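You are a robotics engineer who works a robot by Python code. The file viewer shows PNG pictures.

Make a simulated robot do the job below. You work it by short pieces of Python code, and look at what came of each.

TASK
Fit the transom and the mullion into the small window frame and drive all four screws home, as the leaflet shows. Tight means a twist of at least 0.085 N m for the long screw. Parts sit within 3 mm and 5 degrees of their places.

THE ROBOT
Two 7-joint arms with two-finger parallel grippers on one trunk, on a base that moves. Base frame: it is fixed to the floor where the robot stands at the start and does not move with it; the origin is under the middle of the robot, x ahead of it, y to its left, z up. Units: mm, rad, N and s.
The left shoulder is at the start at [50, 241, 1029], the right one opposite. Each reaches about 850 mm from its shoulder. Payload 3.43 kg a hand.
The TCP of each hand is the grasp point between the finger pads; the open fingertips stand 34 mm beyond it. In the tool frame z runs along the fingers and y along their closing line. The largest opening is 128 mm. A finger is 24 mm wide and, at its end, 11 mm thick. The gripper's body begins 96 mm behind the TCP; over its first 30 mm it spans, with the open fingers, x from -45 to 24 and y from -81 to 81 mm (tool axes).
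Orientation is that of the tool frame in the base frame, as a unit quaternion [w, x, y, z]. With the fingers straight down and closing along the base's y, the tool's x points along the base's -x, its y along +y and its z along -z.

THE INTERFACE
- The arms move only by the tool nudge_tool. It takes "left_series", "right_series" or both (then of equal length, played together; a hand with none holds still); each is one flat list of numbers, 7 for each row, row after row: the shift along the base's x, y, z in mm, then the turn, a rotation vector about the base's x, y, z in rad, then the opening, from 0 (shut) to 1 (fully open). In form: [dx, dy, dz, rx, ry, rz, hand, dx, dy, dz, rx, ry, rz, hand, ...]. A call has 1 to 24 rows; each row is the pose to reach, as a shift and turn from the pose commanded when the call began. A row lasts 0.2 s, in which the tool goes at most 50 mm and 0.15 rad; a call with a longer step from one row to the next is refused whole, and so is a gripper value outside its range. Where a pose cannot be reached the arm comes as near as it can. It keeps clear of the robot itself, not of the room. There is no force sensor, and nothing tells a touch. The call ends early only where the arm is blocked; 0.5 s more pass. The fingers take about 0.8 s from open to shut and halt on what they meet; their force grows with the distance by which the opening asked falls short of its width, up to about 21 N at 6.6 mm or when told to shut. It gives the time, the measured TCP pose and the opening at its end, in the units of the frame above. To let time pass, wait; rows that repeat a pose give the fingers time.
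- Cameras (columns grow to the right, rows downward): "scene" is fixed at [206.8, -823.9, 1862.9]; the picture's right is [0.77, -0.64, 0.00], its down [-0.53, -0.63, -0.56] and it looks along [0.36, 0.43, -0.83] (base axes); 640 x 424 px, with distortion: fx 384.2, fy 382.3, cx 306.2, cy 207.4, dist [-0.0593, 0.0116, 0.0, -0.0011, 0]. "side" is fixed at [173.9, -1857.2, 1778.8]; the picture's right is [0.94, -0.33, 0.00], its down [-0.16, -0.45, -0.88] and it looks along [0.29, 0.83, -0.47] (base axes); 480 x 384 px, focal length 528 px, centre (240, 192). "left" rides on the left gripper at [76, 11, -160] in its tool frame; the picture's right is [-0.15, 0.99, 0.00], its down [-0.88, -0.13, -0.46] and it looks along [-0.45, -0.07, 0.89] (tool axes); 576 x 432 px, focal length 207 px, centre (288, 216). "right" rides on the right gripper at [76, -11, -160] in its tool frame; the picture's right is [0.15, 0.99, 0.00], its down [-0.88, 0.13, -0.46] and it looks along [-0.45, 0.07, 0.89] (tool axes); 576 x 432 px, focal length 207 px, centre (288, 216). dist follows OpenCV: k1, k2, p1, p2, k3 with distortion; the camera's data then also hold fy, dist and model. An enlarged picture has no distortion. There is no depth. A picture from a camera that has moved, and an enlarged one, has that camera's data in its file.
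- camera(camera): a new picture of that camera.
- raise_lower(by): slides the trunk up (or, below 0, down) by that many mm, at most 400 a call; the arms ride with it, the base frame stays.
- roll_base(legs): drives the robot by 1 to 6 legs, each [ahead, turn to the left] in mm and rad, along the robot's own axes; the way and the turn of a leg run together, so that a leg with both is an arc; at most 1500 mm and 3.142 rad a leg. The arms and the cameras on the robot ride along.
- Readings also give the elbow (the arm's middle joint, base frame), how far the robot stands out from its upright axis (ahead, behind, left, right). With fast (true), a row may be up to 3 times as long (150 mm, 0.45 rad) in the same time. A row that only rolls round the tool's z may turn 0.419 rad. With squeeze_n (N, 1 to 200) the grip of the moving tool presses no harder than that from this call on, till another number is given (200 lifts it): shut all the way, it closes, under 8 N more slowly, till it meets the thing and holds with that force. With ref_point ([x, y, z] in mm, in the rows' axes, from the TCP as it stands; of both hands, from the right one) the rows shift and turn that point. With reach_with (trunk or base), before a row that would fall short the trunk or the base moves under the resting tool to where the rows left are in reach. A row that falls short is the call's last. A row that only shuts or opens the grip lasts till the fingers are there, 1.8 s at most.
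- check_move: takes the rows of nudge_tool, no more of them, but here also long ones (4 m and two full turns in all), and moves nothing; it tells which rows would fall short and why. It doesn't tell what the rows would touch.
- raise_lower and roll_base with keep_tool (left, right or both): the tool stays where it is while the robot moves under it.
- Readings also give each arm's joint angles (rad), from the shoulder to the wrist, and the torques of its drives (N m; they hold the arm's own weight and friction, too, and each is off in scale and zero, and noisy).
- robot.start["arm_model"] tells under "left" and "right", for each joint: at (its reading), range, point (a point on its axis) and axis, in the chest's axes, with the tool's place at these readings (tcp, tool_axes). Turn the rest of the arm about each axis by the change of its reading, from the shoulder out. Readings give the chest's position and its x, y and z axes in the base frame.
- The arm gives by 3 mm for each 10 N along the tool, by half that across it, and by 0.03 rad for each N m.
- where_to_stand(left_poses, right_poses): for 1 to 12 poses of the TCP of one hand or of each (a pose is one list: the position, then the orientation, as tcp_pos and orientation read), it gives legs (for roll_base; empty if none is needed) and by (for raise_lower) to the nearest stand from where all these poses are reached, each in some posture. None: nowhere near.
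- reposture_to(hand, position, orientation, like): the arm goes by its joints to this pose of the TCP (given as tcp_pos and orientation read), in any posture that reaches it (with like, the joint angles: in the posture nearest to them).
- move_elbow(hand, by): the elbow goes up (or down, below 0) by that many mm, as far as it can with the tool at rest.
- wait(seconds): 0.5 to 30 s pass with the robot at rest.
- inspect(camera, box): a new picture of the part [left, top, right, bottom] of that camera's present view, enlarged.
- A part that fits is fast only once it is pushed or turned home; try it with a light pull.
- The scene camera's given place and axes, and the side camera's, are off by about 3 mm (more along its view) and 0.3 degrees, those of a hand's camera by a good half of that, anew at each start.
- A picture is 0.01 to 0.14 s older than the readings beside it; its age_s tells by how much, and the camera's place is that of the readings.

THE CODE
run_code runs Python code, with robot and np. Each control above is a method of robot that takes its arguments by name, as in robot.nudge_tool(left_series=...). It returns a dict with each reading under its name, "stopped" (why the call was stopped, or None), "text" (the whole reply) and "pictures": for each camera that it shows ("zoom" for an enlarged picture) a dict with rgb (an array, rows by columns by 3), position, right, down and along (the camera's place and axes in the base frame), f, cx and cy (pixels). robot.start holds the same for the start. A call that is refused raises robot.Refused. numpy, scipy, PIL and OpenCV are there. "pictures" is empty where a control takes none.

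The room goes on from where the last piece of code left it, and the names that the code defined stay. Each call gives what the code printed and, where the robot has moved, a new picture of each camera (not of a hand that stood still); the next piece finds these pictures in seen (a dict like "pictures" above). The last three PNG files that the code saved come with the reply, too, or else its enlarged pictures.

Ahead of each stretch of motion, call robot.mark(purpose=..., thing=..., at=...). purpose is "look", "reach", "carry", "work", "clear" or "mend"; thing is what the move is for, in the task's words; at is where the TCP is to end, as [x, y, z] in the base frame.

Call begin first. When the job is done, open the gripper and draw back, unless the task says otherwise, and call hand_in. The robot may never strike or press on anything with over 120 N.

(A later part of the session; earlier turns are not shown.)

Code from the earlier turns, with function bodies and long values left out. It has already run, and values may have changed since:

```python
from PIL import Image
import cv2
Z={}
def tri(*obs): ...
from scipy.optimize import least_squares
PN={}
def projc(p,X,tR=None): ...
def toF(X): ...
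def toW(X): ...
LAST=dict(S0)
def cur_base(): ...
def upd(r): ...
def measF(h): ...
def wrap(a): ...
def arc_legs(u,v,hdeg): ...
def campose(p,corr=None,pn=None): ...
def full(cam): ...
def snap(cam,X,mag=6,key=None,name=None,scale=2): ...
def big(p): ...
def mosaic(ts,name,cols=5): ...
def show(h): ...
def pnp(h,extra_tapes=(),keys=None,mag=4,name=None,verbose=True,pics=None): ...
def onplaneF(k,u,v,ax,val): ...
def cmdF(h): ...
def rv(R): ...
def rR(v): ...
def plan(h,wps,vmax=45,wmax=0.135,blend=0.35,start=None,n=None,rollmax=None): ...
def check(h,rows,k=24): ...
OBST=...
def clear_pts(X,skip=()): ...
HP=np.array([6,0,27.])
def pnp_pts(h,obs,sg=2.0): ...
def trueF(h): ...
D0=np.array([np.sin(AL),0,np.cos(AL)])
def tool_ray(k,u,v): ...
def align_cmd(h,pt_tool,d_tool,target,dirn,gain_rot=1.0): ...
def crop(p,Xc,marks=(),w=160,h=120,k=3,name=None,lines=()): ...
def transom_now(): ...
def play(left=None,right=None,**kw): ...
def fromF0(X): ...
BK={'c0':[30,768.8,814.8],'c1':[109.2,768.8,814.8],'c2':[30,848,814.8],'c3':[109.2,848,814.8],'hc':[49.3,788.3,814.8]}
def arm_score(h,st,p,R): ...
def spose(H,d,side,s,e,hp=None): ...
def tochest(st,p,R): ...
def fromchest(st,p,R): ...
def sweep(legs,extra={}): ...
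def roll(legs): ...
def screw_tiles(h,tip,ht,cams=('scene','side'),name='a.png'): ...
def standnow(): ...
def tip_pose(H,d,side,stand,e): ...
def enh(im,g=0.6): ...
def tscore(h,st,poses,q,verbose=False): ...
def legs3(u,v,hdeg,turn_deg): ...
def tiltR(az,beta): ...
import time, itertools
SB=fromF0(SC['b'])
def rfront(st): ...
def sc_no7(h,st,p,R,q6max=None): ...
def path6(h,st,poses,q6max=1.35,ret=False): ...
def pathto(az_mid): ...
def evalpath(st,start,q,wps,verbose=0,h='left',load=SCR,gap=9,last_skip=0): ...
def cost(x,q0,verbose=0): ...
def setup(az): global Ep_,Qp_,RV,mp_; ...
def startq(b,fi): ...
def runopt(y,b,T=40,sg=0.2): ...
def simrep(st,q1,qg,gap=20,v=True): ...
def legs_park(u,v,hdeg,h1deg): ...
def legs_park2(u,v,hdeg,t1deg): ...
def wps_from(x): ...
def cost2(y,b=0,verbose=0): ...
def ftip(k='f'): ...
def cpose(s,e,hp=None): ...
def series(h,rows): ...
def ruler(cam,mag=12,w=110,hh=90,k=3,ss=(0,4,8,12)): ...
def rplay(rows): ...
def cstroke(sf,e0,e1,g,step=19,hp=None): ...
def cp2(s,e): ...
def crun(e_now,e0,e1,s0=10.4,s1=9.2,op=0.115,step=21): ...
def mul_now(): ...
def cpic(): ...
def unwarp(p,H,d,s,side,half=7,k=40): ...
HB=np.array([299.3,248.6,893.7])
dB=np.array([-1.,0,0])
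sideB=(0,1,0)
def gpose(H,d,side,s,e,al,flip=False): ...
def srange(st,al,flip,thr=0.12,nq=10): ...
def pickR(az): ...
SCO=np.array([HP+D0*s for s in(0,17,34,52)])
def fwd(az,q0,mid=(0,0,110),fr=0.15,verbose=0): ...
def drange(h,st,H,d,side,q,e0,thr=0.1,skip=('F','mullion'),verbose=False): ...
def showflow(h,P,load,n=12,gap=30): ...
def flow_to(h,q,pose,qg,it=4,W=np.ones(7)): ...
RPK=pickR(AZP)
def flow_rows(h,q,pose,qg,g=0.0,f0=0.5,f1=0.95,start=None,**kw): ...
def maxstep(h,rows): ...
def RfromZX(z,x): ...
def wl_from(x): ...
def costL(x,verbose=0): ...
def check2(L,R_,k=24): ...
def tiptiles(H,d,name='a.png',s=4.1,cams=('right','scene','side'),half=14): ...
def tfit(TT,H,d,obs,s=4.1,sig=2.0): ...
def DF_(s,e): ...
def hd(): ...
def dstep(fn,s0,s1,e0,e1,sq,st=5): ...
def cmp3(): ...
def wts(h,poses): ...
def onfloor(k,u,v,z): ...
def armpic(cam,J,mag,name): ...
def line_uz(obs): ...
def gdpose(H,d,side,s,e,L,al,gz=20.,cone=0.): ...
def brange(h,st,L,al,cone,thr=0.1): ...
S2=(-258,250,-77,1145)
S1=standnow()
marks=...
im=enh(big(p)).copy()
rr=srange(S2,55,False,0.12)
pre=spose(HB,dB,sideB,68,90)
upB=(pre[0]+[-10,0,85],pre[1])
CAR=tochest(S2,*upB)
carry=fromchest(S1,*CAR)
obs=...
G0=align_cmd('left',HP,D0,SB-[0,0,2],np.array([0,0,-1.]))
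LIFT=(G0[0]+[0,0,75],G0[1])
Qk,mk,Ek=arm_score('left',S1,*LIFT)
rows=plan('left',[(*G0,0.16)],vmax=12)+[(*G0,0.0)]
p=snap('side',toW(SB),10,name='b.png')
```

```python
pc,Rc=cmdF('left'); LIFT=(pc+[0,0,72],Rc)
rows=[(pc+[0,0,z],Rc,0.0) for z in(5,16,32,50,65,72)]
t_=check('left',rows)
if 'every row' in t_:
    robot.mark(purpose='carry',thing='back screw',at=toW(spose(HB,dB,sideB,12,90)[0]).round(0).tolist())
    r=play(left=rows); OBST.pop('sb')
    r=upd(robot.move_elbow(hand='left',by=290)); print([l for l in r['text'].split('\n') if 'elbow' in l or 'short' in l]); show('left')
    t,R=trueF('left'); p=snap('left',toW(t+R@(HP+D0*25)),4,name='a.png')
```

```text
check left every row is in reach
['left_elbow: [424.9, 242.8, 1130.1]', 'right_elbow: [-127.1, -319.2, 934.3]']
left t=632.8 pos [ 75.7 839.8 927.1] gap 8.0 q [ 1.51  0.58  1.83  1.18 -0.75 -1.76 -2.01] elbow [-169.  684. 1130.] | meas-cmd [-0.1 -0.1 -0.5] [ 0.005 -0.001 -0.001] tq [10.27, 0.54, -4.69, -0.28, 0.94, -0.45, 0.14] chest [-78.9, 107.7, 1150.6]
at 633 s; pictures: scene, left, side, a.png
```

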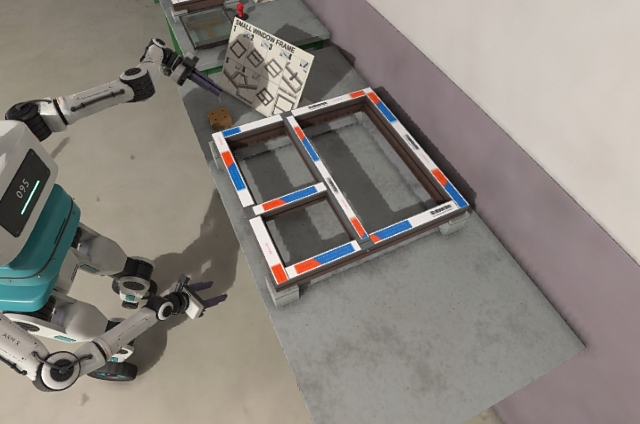

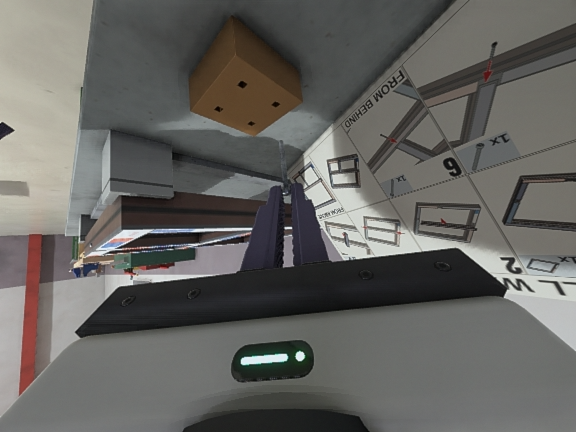

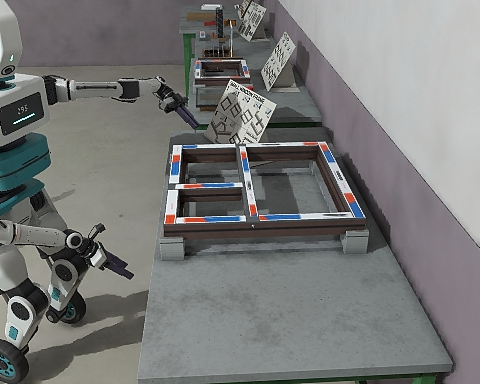

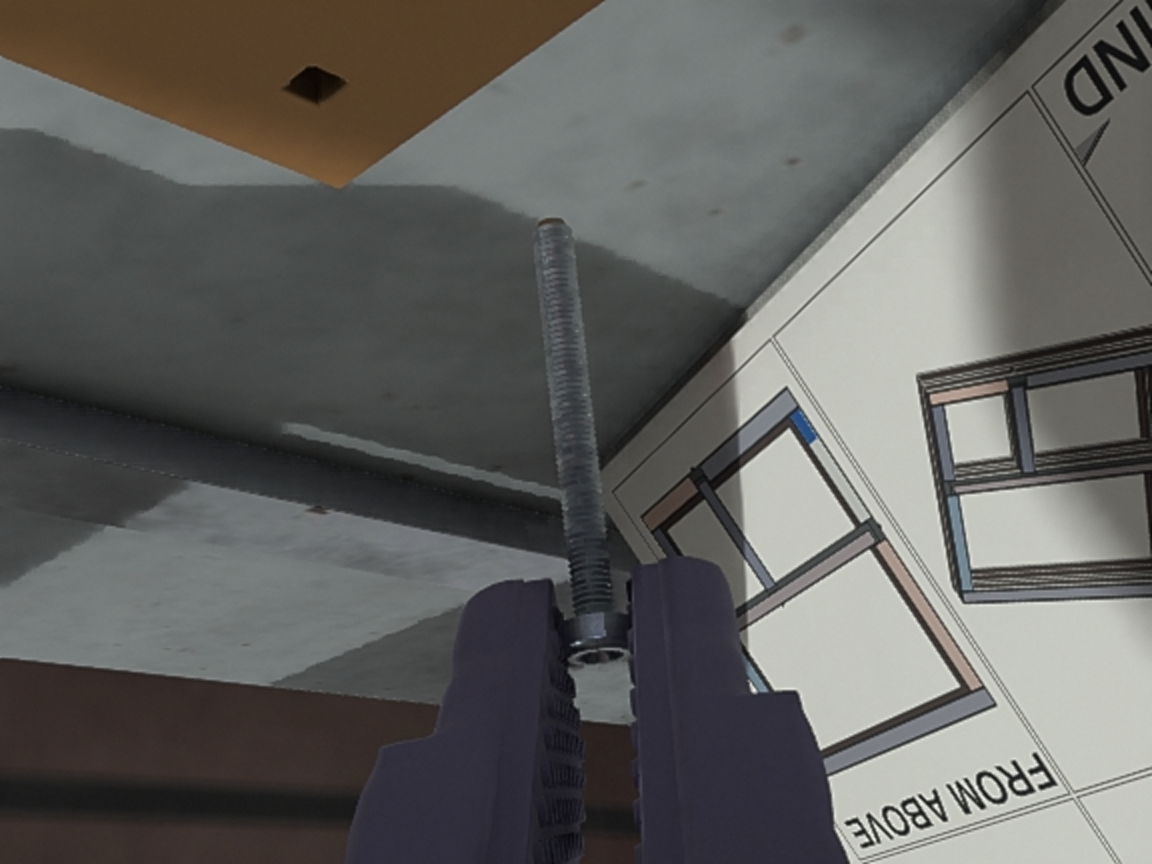

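```python
r=upd(robot.move_elbow(hand='left',by=130)); print(r['text'][-400:] if 'stopped' in r and r['stopped'] else ''); show('left')
S1=standnow(); qL=np.array(LAST['left_joint angles']); LIFT=cmdF('left'); carry=fromchest(S1,*CAR)
for fr,dx,dz in((0.35,60,40),(0.2,30,30),(0.5,0,20),(0.35,100,60)):
    mid=(0.5*(LIFT[0]+carry[0])+[dx,0,dz],rR(fr*rv(carry[1]@RPK.T))@RPK)
    m,q,B,cl=evalpath(S1,LIFT,qL,[mid,carry],load=None)
    a=(0,0,None) if q is None else tscore('left',S2,[(upB[0]+(pre[0]-upB[0])*f,pre[1]) for f in(.33,.66,1)]+[spose(HB,dB,sideB,s,90) for s in(50,30,6.4)],q)
    print(m,None if q is None else q.round(2),None if a[2] is None else a[2].round(2),cl,len(B))
```

```text
left t=634.4 pos [ 75.7 839.8 927.2] gap 8.0 q [ 1.51  0.58  1.83  1.18 -0.75 -1.76 -2.01] elbow [-169.  684. 1130.] | meas-cmd [-0.1 -0.1 -0.4] [ 0.005 -0.001 -0.001] tq [10.55, 0.74, -4.95, -0.37, 0.97, -0.46, 0.07] chest [-78.9, 107.7, 1150.6]
0.03 [ 1.92  0.74  1.57  1.17 -2.24 -1.98 -0.6 ] [ 1.8   0.64  1.77  1.48 -2.18 -1.74 -0.69] ((87.0, 'block'), (159, 'body')) 17
0.03 [ 1.92  0.74  1.57  1.17 -2.24 -1.98 -0.6 ] [ 1.8   0.64  1.77  1.48 -2.18 -1.74 -0.69] ((87.1, 'block'), (161, 'body')) 18
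0.03 [ 1.92  0.74  1.57  1.17 -2.24 -1.98 -0.6 ] [ 1.8   0.64  1.77  1.48 -2.18 -1.74 -0.69] ((84.7, 'block'), (155, 'body')) 17
0.03 [ 1.92  0.74  1.57  1.17 -2.24 -1.98 -0.6 ] [ 1.8   0.64  1.77  1.48 -2.18 -1.74 -0.69] ((88.2, 'block'), (162, 'body')) 17
at 634 s; pictures: scene, side
```

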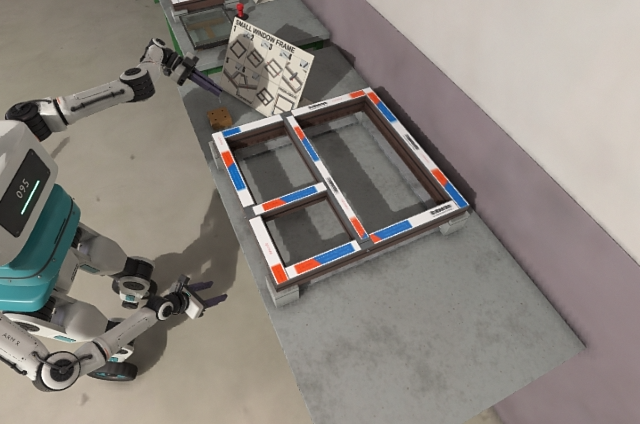

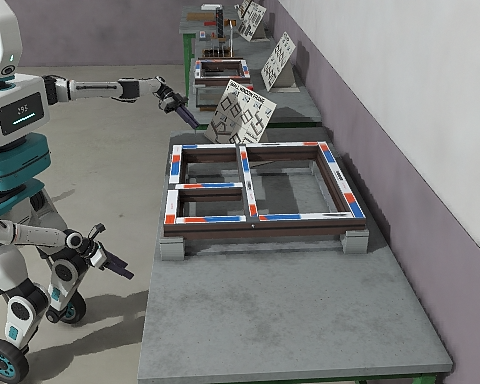

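```python
print(r['text'][:200]); print('...'); print(r['text'][-900:])
mid=(0.5*(LIFT[0]+carry[0])+[30,0,30],rR(0.3*rv(carry[1]@RPK.T))@RPK)
BC=plan('left',[(*mid,0.0),(*carry,0.0)])
t_=check('left',BC)
evalpath(S1,LIFT,qL,[mid,carry],load=None,verbose=2)[0]
```

```text
t: 634.4
left_tcp_pos: [702.6, 327.5, 927.2]
left_orientation: [0.41, 0.4, 0.793, -0.206]
left_finger_gap: 8.0
left_joint angles: [1.513, 0.583, 1.833, 1.18, -0.752, -1.763, -2.007]
left_joint torques
...
t: 634.4
left_tcp_pos: [702.6, 327.5, 927.2]
left_orientation: [0.41, 0.4, 0.793, -0.206]
left_finger_gap: 8.0
left_joint angles: [1.513, 0.583, 1.833, 1.18, -0.752, -1.763, -2.007]
left_joint torques: [10.55, 0.74, -4.95, -0.37, 0.97, -0.46, 0.07]
left_elbow: [424.9, 242.8, 1130.1]
right_tcp_pos: [279.7, -230.2, 610.3]
right_orientation: [-0.029, 0.93, 0.075, 0.358]
right_finger_gap: 63.3
right_joint angles: [0.723, 0.449, -1.525, 1.309, -2.548, 0.377, 0.363]
right_joint torques: [11.19, -0.21, 5.11, 3.31, -0.03, -0.84, -0.04]
right_elbow: [-127.1, -319.2, 934.3]
trunk travel left (down, up): [-322.0, 79.0]
robot x, y, heading: [-81.1, 108.1, -0.704]
stands out: [545.0, 280.0, 768.0, 422.0]
chest position: [-78.9, 107.7, 1150.6]
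chest axes: [[0.7584, -0.6518, 0.0], [0.6518, 0.7584, 0.0], [0.0, 0.0, 1.0]]
check left every row is in reach
[ 67. 843. 932.] [ 1.53  0.57  1.81  1.22 -0.78 -1.78 -1.97] (87.1, 'block') (166, 'body')
[ 18. 860. 961.] [ 1.6   0.52  1.66  1.4  -0.93 -1.87 -1.81] (111.9, 'block') (160, 'body')
[-31. 876. 987.] [ 1.64  0.52  1.51  1.48 -1.1  -1.96 -1.64] (147.4, 'block') (159, 'body')
[-70. 887. 998.] [ 1.68  0.52  1.44  1.48 -1.3  -1.98 -1.48] (175.2, 'block') (160, 'body')
[-103.  894.  999.] [ 1.7   0.54  1.41  1.45 -1.48 -1.98 -1.31] (189.9, 'table') (161, 'body')
[-136.  902. 1001.] [ 1.74  0.57  1.41  1.39 -1.68 -1.98 -1.14] (204.0, 'table') (165, 'body')
[-169.  909. 1003.] [ 1.79  0.62  1.45  1.31 -1.88 -1.98 -0.95] (222.9, 'table') (171, 'body')
[-202.  917. 1004.] [ 1.86  0.69  1.51  1.23 -2.09 -1.98 -0.74] (244.1, 'table') (178, 'body')
[-222.  921. 1005.] [ 1.92  0.74  1.57  1.17 -2.24 -1.98 -0.6 ] (259.5, 'table') (184, 'body')
[-222.  921. 1005.] [ 1.92  0.74  1.57  1.17 -2.24 -1.98 -0.6 ] (259.5, 'table') (184, 'body')
at 634 s; pictures: scene, side
```

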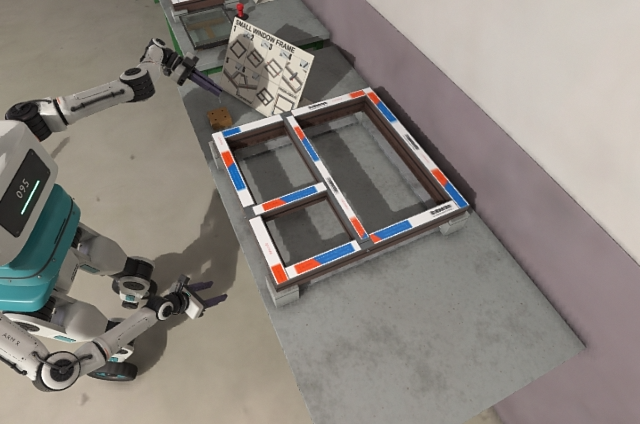

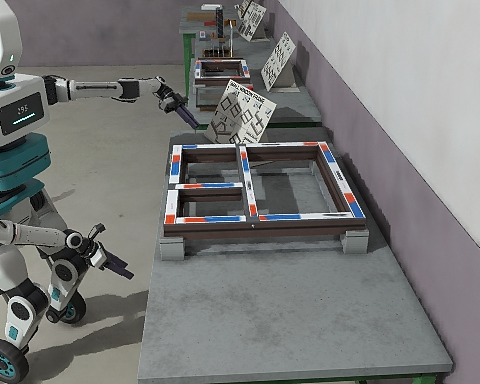

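```python
pR,RR=cmdF('right'); qR=np.array(LAST['right_joint angles'])
PN_=fromchest(S1,np.array([300,-330,-500.]),tiltR(10,35)); print(PN_[0].round(0))
m,q,B,cl=evalpath(S1,(pR,RR),qR,[PN_],h='right',load=None,gap=60,verbose=2); print(m,cl,len(B))
BR=plan('right',[(*PN_,0.3)],n=len(BC))
t_,d_=check2(BC,BR)
print(arc_legs(*S2[:3]), legs3(*S2[:3],-60))
```

```text
[-489.   -6.  651.]
[-195.  184.  611.] [ 0.69  0.48 -1.49  1.36 -2.59  0.4   0.39] (174.2, 'table') (125, 'body')
[-262.  140.  620.] [ 0.48  0.69 -1.31  1.63 -2.83  0.53  0.58] (227.9, 'table') (132, 'body')
[-337.   92.  630.] [-0.07  0.71 -0.69  1.84 -2.83  0.66  0.3 ] (293.0, 'table') (119, 'body')
[-412.   43.  640.] [-0.45  0.69 -0.31  1.99 -2.83  0.68  0.24] (358.9, 'table') (143, 'body')
[-479.   -0.  649.] [-0.71  0.71 -0.07  2.06 -2.83  0.63  0.3 ] (415.6, 'table') (170, 'body')
[-489.   -6.  651.] [-0.74  0.72 -0.04  2.07 -2.83  0.62  0.32] (424.1, 'table') (171, 'body')
0.03 ((174.2, 'table'), (119, 'body')) 10
every row is in reach
hands apart 625
[[0.0, 0.9040756169750193], [461.8535783539884, -1.8131768406456734]] [[0.0, 0.13809632752594414], [299.8057654340532, 0.0], [117.74232525387482, -1.0471975511965976]]
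at 634 s; pictures: scene, side
```

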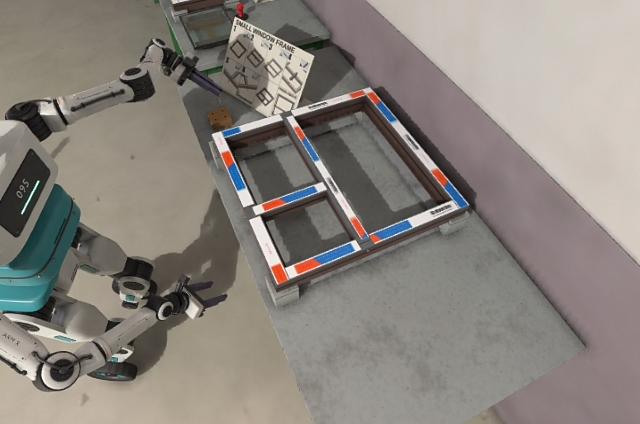

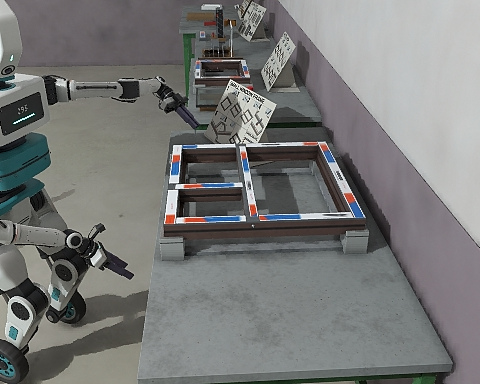

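```python
best=None
for c,az,beta in itertools.product([(380,-330,-380),(350,-380,-420),(420,-300,-330),(330,-400,-350)],(0,25,45),(45,65,85)):
    P_=fromchest(S1,np.array(c,float),tiltR(az,beta)); m,q,B,cl=evalpath(S1,(pR,RR),qR,[P_],h='right',load=None,gap=60)
    if q is not None and (best is None or min(m,0.4)-0.01*len(B)>best[0]): best=(min(m,0.4)-0.01*len(B),c,az,beta,m,q.round(2),cl,P_)
print(best[:7]); PN_=best[7]
BR=plan('right',[(*PN_,0.3)],n=len(BC)); print(maxstep('right',BR),maxstep('left',BC))
t_,d_=check2(BC,BR)
if 'fall short' not in t_:
    r=play(left=BC,right=BR); show('left'); show('right')
    x,y,h=cur_base(); tt=toW([S2[0],S2[1],0]); L=np.hypot(tt[0]-x,tt[1]-y); phi=np.arctan2(tt[1]-y,tt[0]-x); print(np.degrees(wrap(phi-h)),L)
    legs=legs3(*S2[:3],-52); print(legs); sweep(legs,{'left':SCO})
```

```text
(0.21, (420, -300, -330), 45, 45, 0.31, array([ 1.14,  1.54, -1.72,  2.06, -1.47,  0.32, -0.52]), ((168.1, 'table'), (126, 'body')))
(np.float64(40.6), np.float64(0.012)) (np.float64(31.1), np.float64(0.135))
every row is in reach
hands apart 624
left t=638.6 pos [-223.1  921.8 1004.6] gap 8.0 q [ 2.04  0.74  1.62  1.18 -2.34 -1.9  -0.54] elbow [-198.  736. 1248.] | meas-cmd [-0.8  0.7 -0.7] [ 0.002 -0.004 -0.   ] tq [6.43, -6.97, -4.8, -2.08, -0.08, -0.61, 0.12] chest [-78.0, 107.6, 1151.8]
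right t=638.6 pos [-365.1  -29.9  821.8] gap 38.8 q [ 1.05  1.53 -1.62  2.06 -1.49  0.33 -0.5 ] elbow [-786. -108. 1135.] | meas-cmd [2.1 0.6 1.2] [ 0.     0.001 -0.004] tq [6.01, 4.63, 5.84, 1.4, 0.13, -0.8, -0.02] chest [-78.0, 107.6, 1151.8]
-0.14397302657625824 401.1367787088148
[[0.0, -0.0015300126336024178], [400.3282866523558, 0.0], [0.9309369100113983, -0.9075712110370514]]
end [-255.9  248.2  -77.3 1151.8] {'left': (60.5, 'L'), 'left arm': (180.1, 'leaf'), 'left load': (76.6, 'L'), 'right': (8.1, 'table'), 'right arm': (295.8, 'table'), 'body_u': -52}
at 639 s; pictures: scene, right, left, side
```

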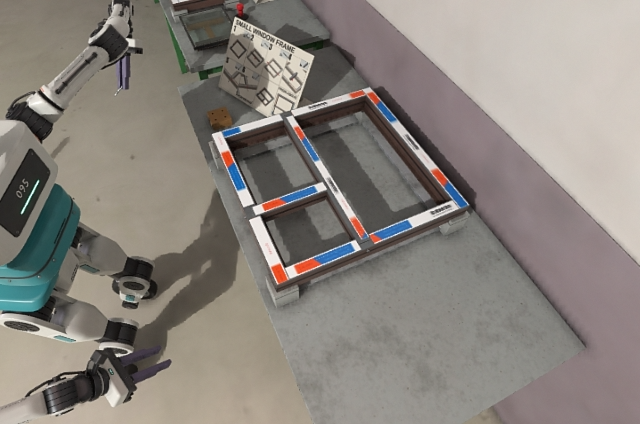

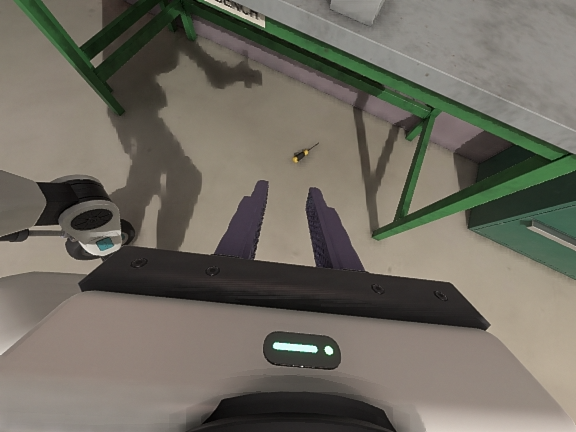

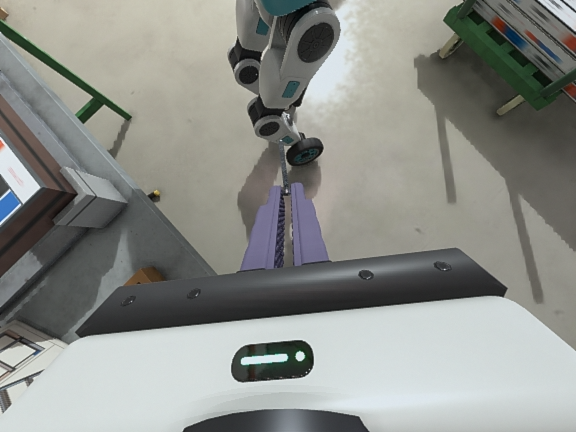

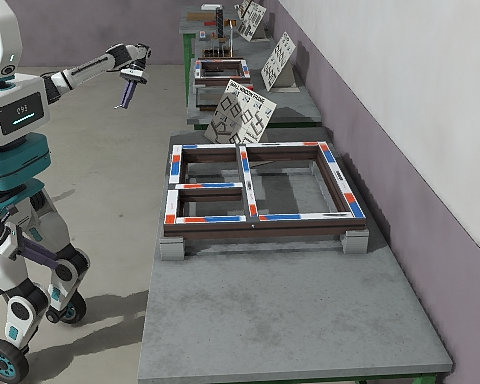

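```python
for tn in(-62,-70,-80,-90):
    lg=legs3(*S2[:3],tn); print(tn,np.round(lg,2).tolist()); sweep(lg,{'left':SCO})
# second look at the screwdriver
fr2=full('right'); Xd=np.array([290,66,12.]); p=snap('right',toW(Xd),6,key='dz2',name='a.png')
```

```text
-62 [[0.0, 0.17], [278.4, 0.0], [142.87, -1.08]]
end [-255.8  248.1  -77.3 1151.8] {'left': (60.5, 'L'), 'left arm': (180.4, 'leaf'), 'left load': (76.6, 'L'), 'right': (-3.2, 'jFR'), 'right arm': (289.1, 'F'), 'body_u': -52}
-70 [[0.0, 0.31], [203.82, 0.0], [230.86, -1.22]]
end [-255.7  248.   -77.3 1151.8] {'left': (60.5, 'L'), 'left arm': (182.2, 'leaf'), 'left load': (76.6, 'L'), 'right': (-20.6, 'jFR'), 'right arm': (260.9, 'F'), 'body_u': -52}
-80 [[0.0, 0.49], [129.15, 0.0], [318.79, -1.4]]
end [-255.6  248.   -77.3 1151.8] {'left': (60.6, 'T'), 'left arm': (177.3, 'leaf'), 'left load': (76.6, 'T'), 'right': (8.1, 'table'), 'right arm': (237.8, 'F'), 'body_u': -52}
-90 [[0.0, 0.66], [68.58, 0.0], [388.42, -1.57]]
end [-255.4  247.9  -77.3 1151.8] {'left': (60.5, 'L'), 'left arm': (182.1, 'leaf'), 'left load': (76.6, 'T'), 'right': (8.4, 'table'), 'right arm': (223.3, 'F'), 'body_u': -52}
at 639 s; pictures: a.png
```

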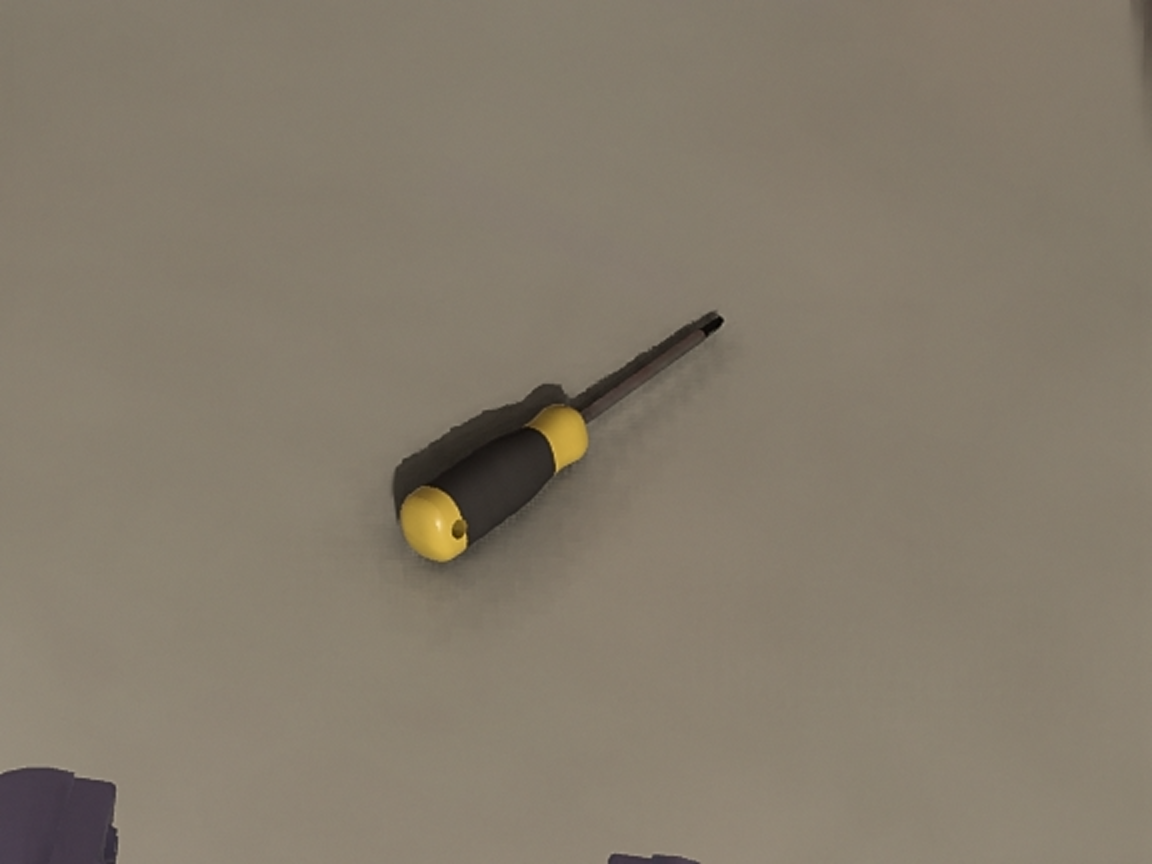

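```python
print([onplaneF('dz2',x,y,2,z) for x,y,z in((724,319,3),(427,527,14.5))])
S1=standnow(); pR,RR=cmdF('right'); qR=np.array(LAST['right_joint angles'])
PN_=fromchest(S1,np.array([340,-440,-330.]),tiltR(30,45))
m,q,B,cl=evalpath(S1,(pR,RR),qR,[PN_],h='right',load=None,gap=40); print(m,q.round(2),cl)
BR=plan('right',[(*PN_,0.3)]); t_=check('right',BR)
if 'every row' in t_:
    r=play(right=BR)
    legs=legs3(*S2[:3],-52); legs=[[legs[1][0],legs[0][1]],legs[2]]; print(legs); sweep(legs,{'left':SCO})
```

```text
[array([388.91,  30.43,   3.  ]), array([206.98, 106.32,  14.5 ])]
0.44 [ 1.22  1.93 -1.92  2.03 -0.74  0.31 -1.29] ((295.1, 'table'), (227, 'body'))
check right every row is in reach
[[400.3282866523558, -0.0015300126336024178], [0.9309369100113983, -0.9075712110370514]]
end [-256.3  248.7  -77.3 1148.4] {'left': (60.5, 'L'), 'left arm': (180.2, 'leaf'), 'left load': (76.6, 'L'), 'right': (67.8, 'table'), 'right arm': (397.1, 'table'), 'body_u': -52}
at 640 s; pictures: scene, right, side
```

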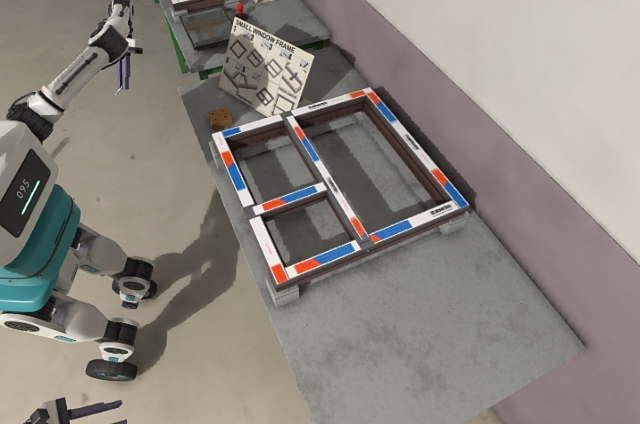

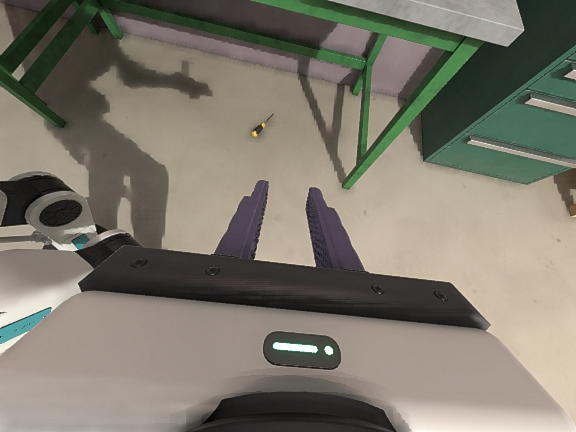

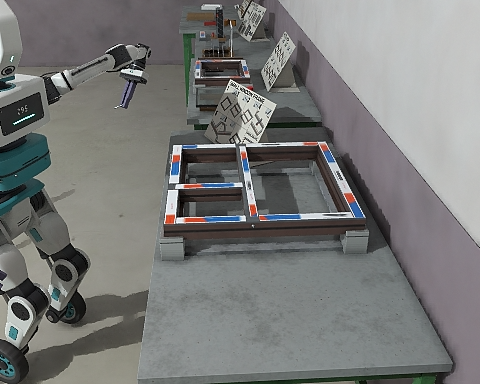

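```python
legs=[[396.0,0.0],[0.0,-0.905]]
robot.mark(purpose='carry',thing='back screw',at=toW(spose(HB,dB,sideB,12,90)[0]).round(0).tolist())
r=roll(legs); show('left'); S2=standnow()
pnp('left',name='c.png')
t,R=trueF('left'); TIP=HP+D0*52; HT=HP-D0*2
out=screw_tiles('left',TIP,HT)
```

```text
stand [-264.7  253.9  -77.  1148.5] []
left t=645.1 pos [ 373.9  252.7 1005.3] gap 8.0 q [ 2.04  0.74  1.61  1.18 -2.34 -1.91 -0.55] elbow [ 243.  122. 1244.] | meas-cmd [-0.   0.3  0. ] [-0.001 -0.004 -0.002] tq [7.09, -6.2, -4.94, -2.35, -0.11, -0.67, 0.12] chest [218.6, -146.8, 1148.5]
pnp left N 737 med 0.28 pn [-1.27 -0.48 -0.22] [-0.     0.001  0.001] sd [0.1  0.25 0.12] [0.001 0.    0.   ]
   true [ 374.04  252.41 1005.79] true-meas [ 0.11 -0.27  0.49] [-0.002  0.001  0.   ] true-cmd [ 0.1  -0.01  0.52] [-0.003 -0.003 -0.001]
at 645 s; pictures: scene, right, left, side, c.png, a.png
```

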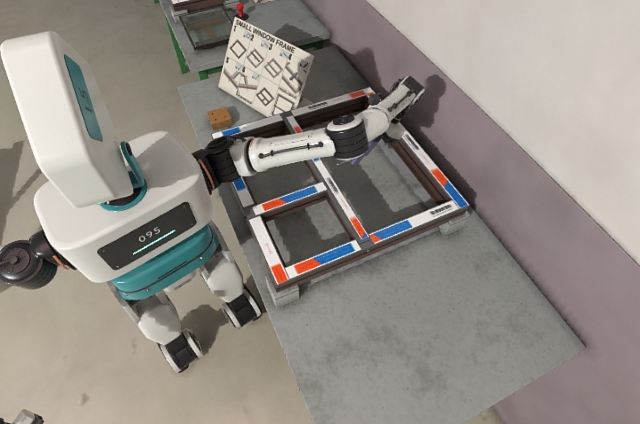

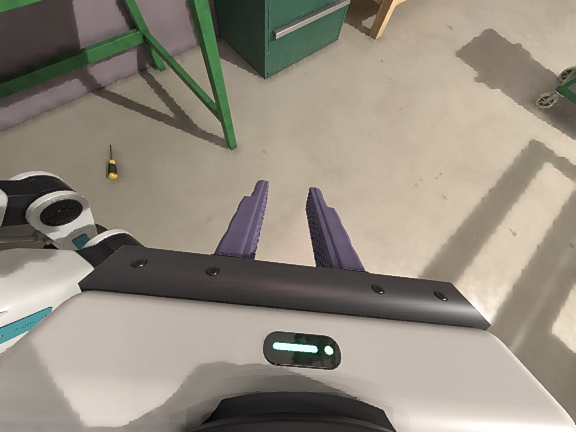

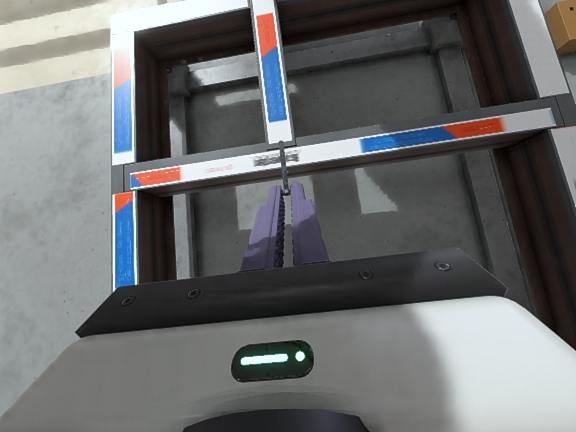

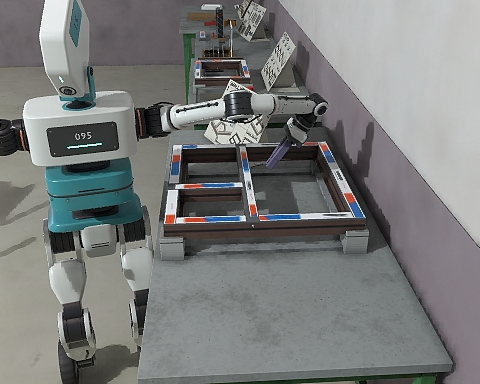

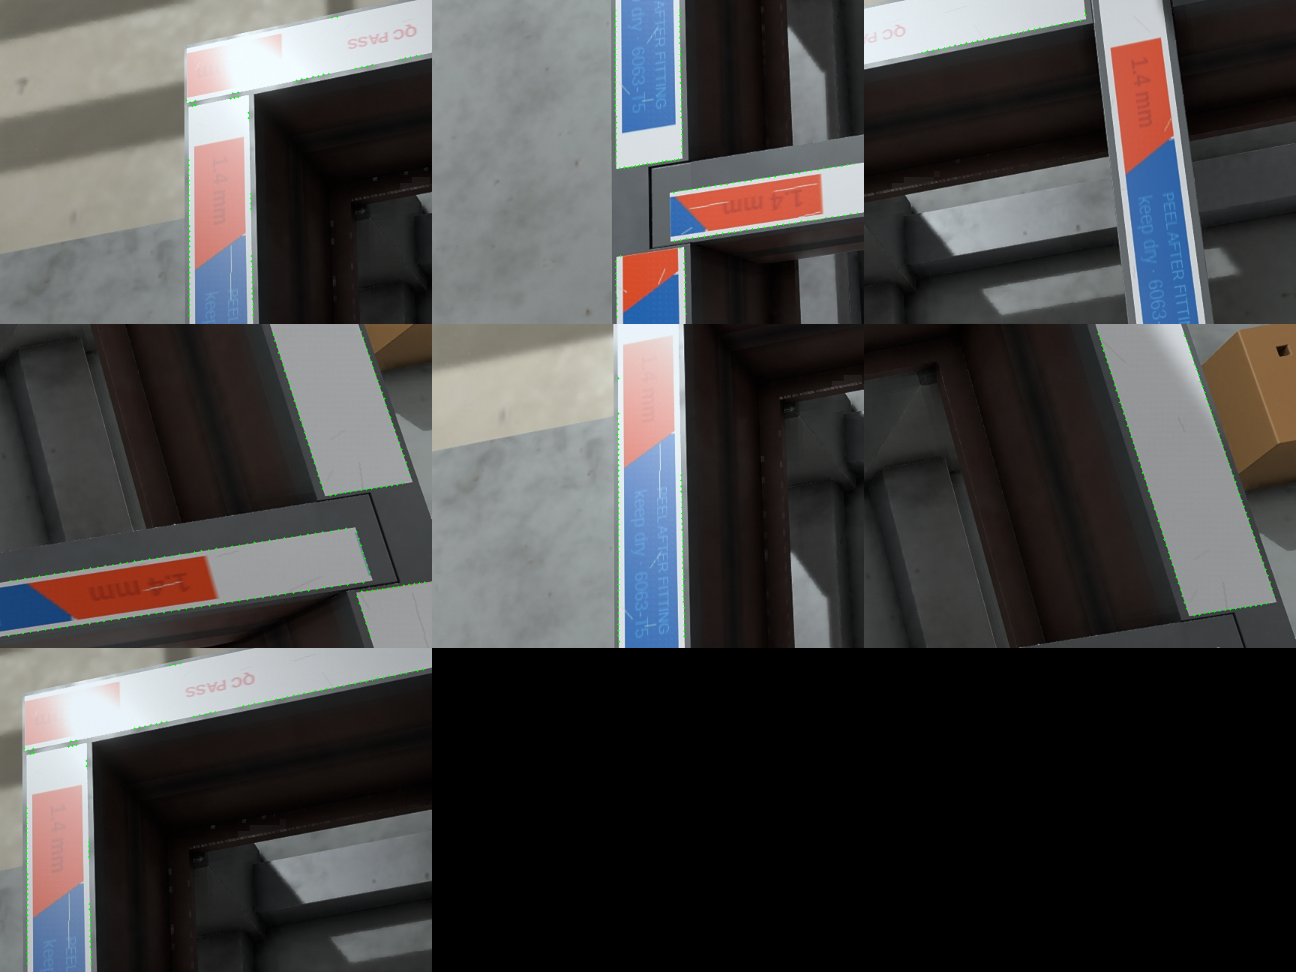

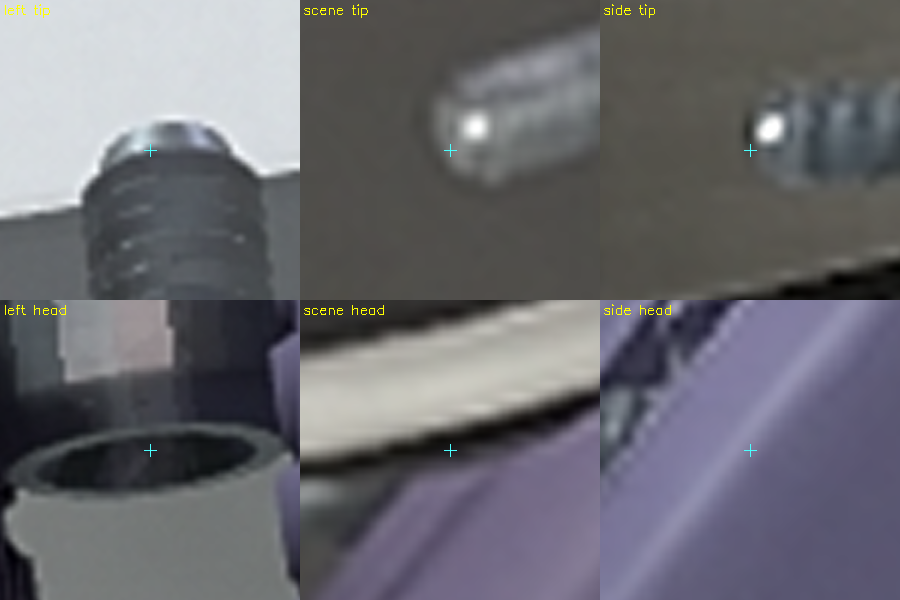

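```python
def px(out,c,nm,x,y):
    p,M=out[c,nm]; q=np.linalg.solve(M[:,:2],np.array([x,y],float)-M[:,2]); return (p['key'],q[0],q[1])
X,res_=tri(px(out,'left','tip',165,137),px(out,'scene','tip',152,138),px(out,'side','tip',155,137)); t,R=trueF('left')
TIP=R.T@(toF(X)-t); print(TIP.round(2),res_)
o,d=tool_ray(*px(out,'left','head',148,158)); 
b=(o-TIP)@d; c=(o-TIP)@(o-TIP)-53.2**2; ks=(-b-np.sqrt(b*b-c),-b+np.sqrt(b*b-c)); print([(o+d*k).round(2) for k in ks],[round(float(np.linalg.norm(o+d*k-TIP)),2) for k in np.arange(190,210,4)])
k=(25.85-o[2])/d[2]; HT=o+d*k; DS=(TIP-HT)/np.linalg.norm(TIP-HT); print(HT.round(2),DS.round(3),np.linalg.norm(TIP-HT))
pt,Rt=tip_pose(HB,dB,sideB,10,90); pc,Rc=cmdF('left'); A=(pc+(pt-t),(Rt@R.T)@Rc)
rows=plan('left',[(A[0]+[3,0,35],A[1],0.0),(*A,0.0)],vmax=28)
print([clear_pts(np.array([TIP])@r_[1].T+r_[0]) for r_ in rows])
t_=check('left',rows)
```

```text
[48.74  0.35 56.28] [0.2, 0.1, 0.1]
[array([ 2.7 , -0.31, 29.62]), array([-3.26, -1.25, 45.16])] [55.25, 54.14, 53.32, 52.79, 52.55]
[ 4.15 -0.08 25.85] [0.826 0.008 0.564] 53.98285796503562
[(68.8, 'T'), (45.1, 'T'), (20.7, 'T'), (11.2, 'T'), (10.4, 'T')]
check left every row is in reach
at 645 s; pictures: scene, side
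```

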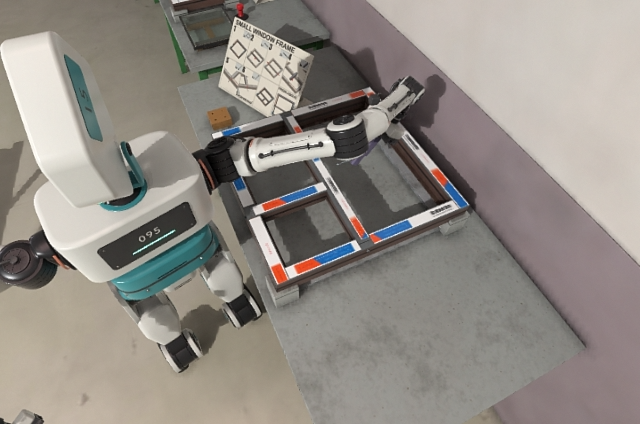

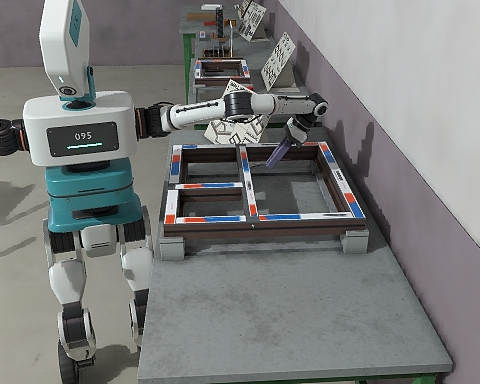

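```python
r=play(left=rows); show('left'); pnp('left')
def stiles(H,d,name='a.png',half=12,cams=('left','scene','side')):
    t,R=trueF('left'); tip=t+R@TIP; ims=[]; out={}
    for c in cams:
        p=snap(c,toW((H+tip)/2),6 if c in('left','right') else 10,'st_'+c)
        tt,RR_=campose(p); ppm=p['f']*p['scale']/np.linalg.norm(toW(H)-tt); k=250/(half*ppm)
        im,M=crop(p,(H+tip)/2,w=250/k,h=250/k,k=k); im=enh(im)[:499,:499].copy()
        for X,col in((tip,(0,255,0)),(H,(255,0,255))):
            b=M@[*projc(p,toW(X)),1]; cv2.drawMarker(im,(int(round(b[0])),int(round(b[1]))),col,cv2.MARKER_CROSS,11,1)
        ims.append(im); out[c]=(p,M)
    mosaic(ims,name,len(ims)); print('tip-H',(tip-H).round(2),'axis',(R@DS).round(3)); return out
ST=stiles(HB,dB,half=14); transom_now()
```

```text
left t=646.6 pos [380.1 250.4 911.4] gap 8.0 q [ 1.88  0.81  1.84  1.16 -2.27 -1.75 -0.48] elbow [ 259.  125. 1203.] | meas-cmd [-1.   1.6 -0.8] [-0.005 -0.009 -0.002] tq [7.33, -4.82, -4.97, -1.73, -0.07, -0.61, 0.07] chest [218.7, -148.0, 1147.3]
pnp left N 304 med 0.12 pn [-1.83 -0.13 -0.61] [0.001 0.003 0.001] sd [0.26 0.26 0.34] [0.001 0.001 0.001]
   true [380.98 247.64 912.02] true-meas [ 0.83 -2.8   0.62] [ 0.002  0.002 -0.004] true-cmd [-0.21 -1.19 -0.18] [-0.002 -0.006 -0.006]
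tip-H [ 9.76 -0.85 -0.92] axis [-1.     0.005 -0.003]
obj [279.27 308.61 909.5 ] [ 0. -0.  0.] sd [0.04 0.28 0.01] [0. 0. 0.] [('scene', 87, 0.18), ('scene', 92, 0.2)]
at 647 s; pictures: scene, left, side, a.png, b.png
```

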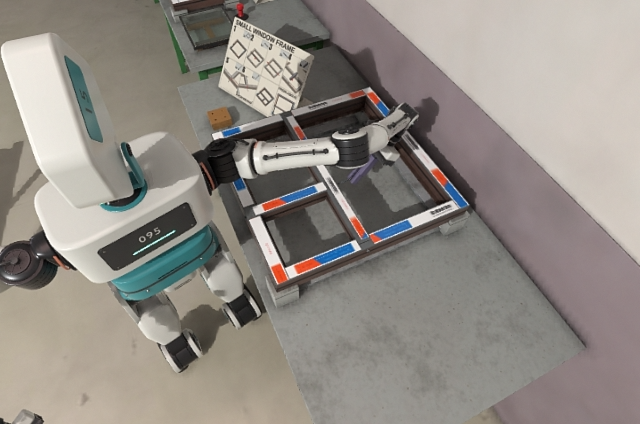

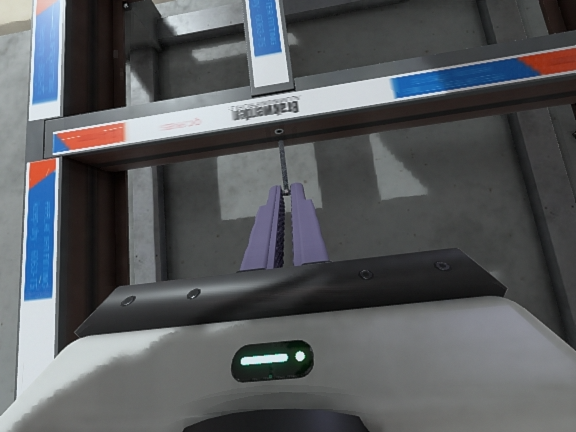

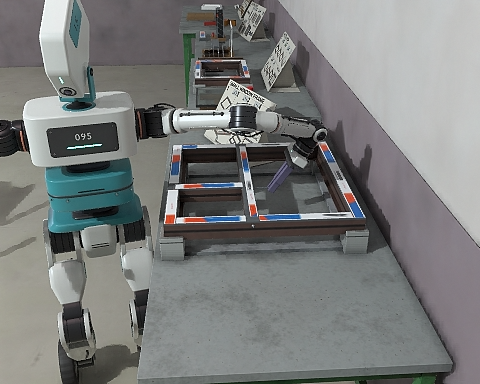

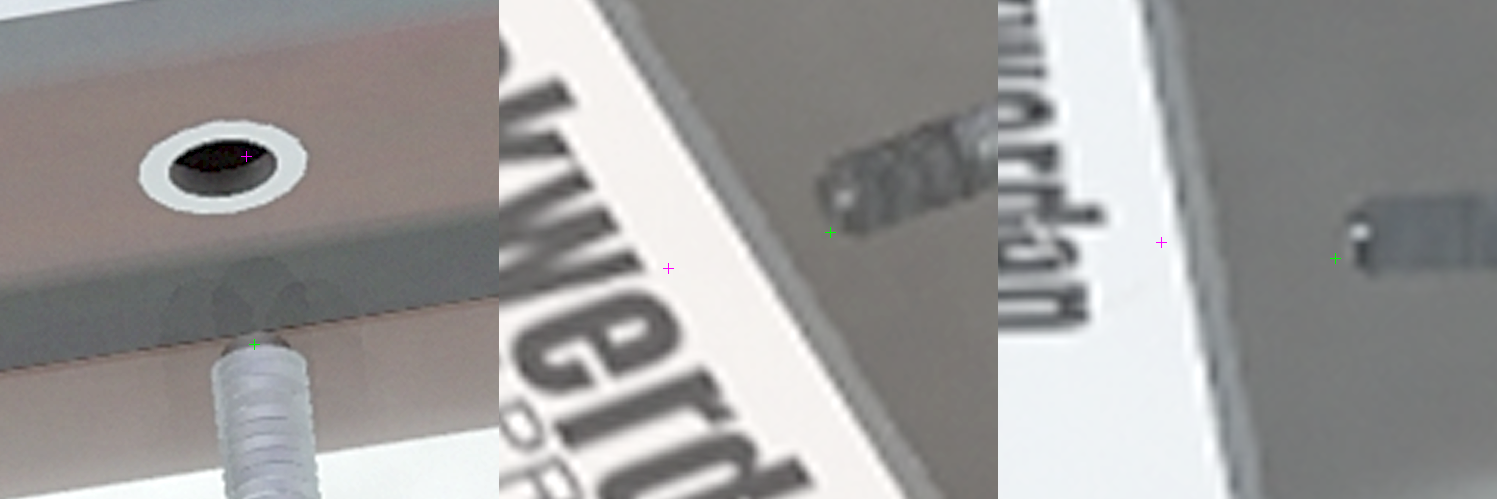

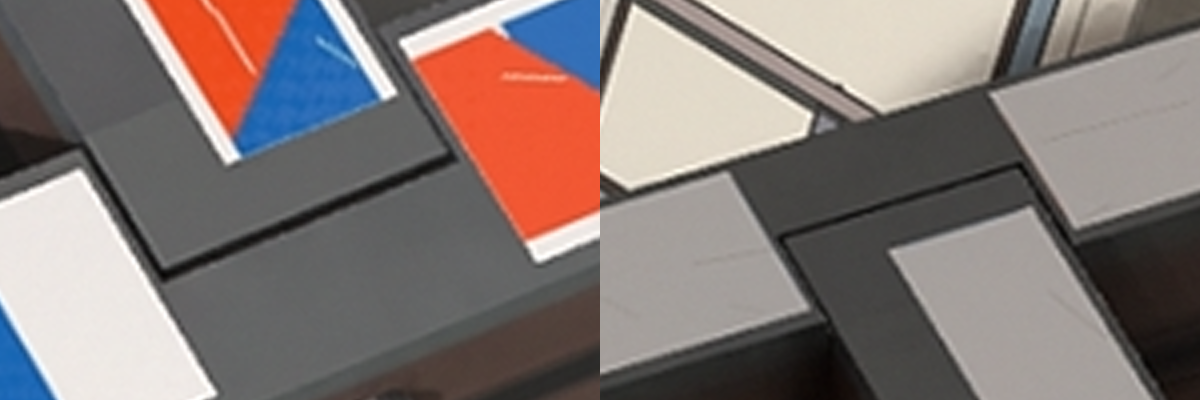

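```python
def px2(out,c,x,y):
    p,M=out[c]; q=np.linalg.solve(M[:,:2],np.array([x,y],float)-M[:,2]); return p,q
def jfit(out,H,hole_xy,tip_obs,tipL=None):
    f=full('left'); sig=np.array([1.5,1.5,1.5,.003,.003,.003,.3,.5,.25]); tt,RR_=f['tool']
    def res(x):
        pn=x[:6]; Hh=H+x[6:9]; r=[]
        p,M=out['left']; r+=list((M@[*projc(p,toW(Hh),campose(p,pn=pn)),1]-hole_xy)/2.0)
        tipW=tt+pn[:3]+rR(pn[3:])@RR_@TIP
        for c,xy in tip_obs:
            p,M=out[c]; r+=list((M@[*projc(p,tipW),1]-xy)/4.0)
        return np.concatenate([r,x/sig])
    sol=least_squares(res,np.zeros(9),x_scale=sig); x=sol.x; PN[f['pose']]=x[:6]; t,R=trueF('left')
    print('res',sol.fun[:-9].round(1),'hole',(H+x[6:]).round(2),'tip-hole',(t+R@TIP-H-x[6:]).round(2),'true-meas',(t-measF('left')[0]).round(2)); return H+x[6:]
HB2=jfit(ST,HB,(223,167),[('scene',(330,200)),('side',(355,237))])
```

```text
res [-0.1 -0.6  0.7  0.4 -1.6 -1. ] hole [299.77 248.58 893.52] tip-hole [10.01  0.48  0.14] true-meas [ 1.51 -1.55  1.67]
at 647 s; pictures: none, as the robot has not moved
```

```python
HB=np.array([299.5,248.55,893.6])
t,R=trueF('left'); pc,Rc=cmdF('left'); dlt=(HB-dB*2)-(t+R@TIP); print(dlt.round(2))
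r=play(left=plan('left',[(pc+dlt,Rc,0.0)],vmax=4)); show('left')
PN[full('left')['pose']]=PN[Z['st_left']['pose']].copy()
ST=stiles(HB,dB,half=9)
```

```text
[-8.28 -0.51 -0.06]
left t=648.3 pos [371.6 249.9 911.9] gap 8.0 q [ 1.88  0.78  1.83  1.21 -2.26 -1.73 -0.51] elbow [ 252.  113. 1206.] | meas-cmd [-1.3  1.5 -0.2] [-0.002 -0.008 -0.007] tq [7.25, -4.0, -4.8, -1.72, -0.1, -0.55, 0.09] chest [218.7, -148.0, 1147.3]
tip-H [ 0.6   1.22 -0.43] axis [-1.     0.005 -0.004]
at 648 s; pictures: scene, left, side, a.png
```

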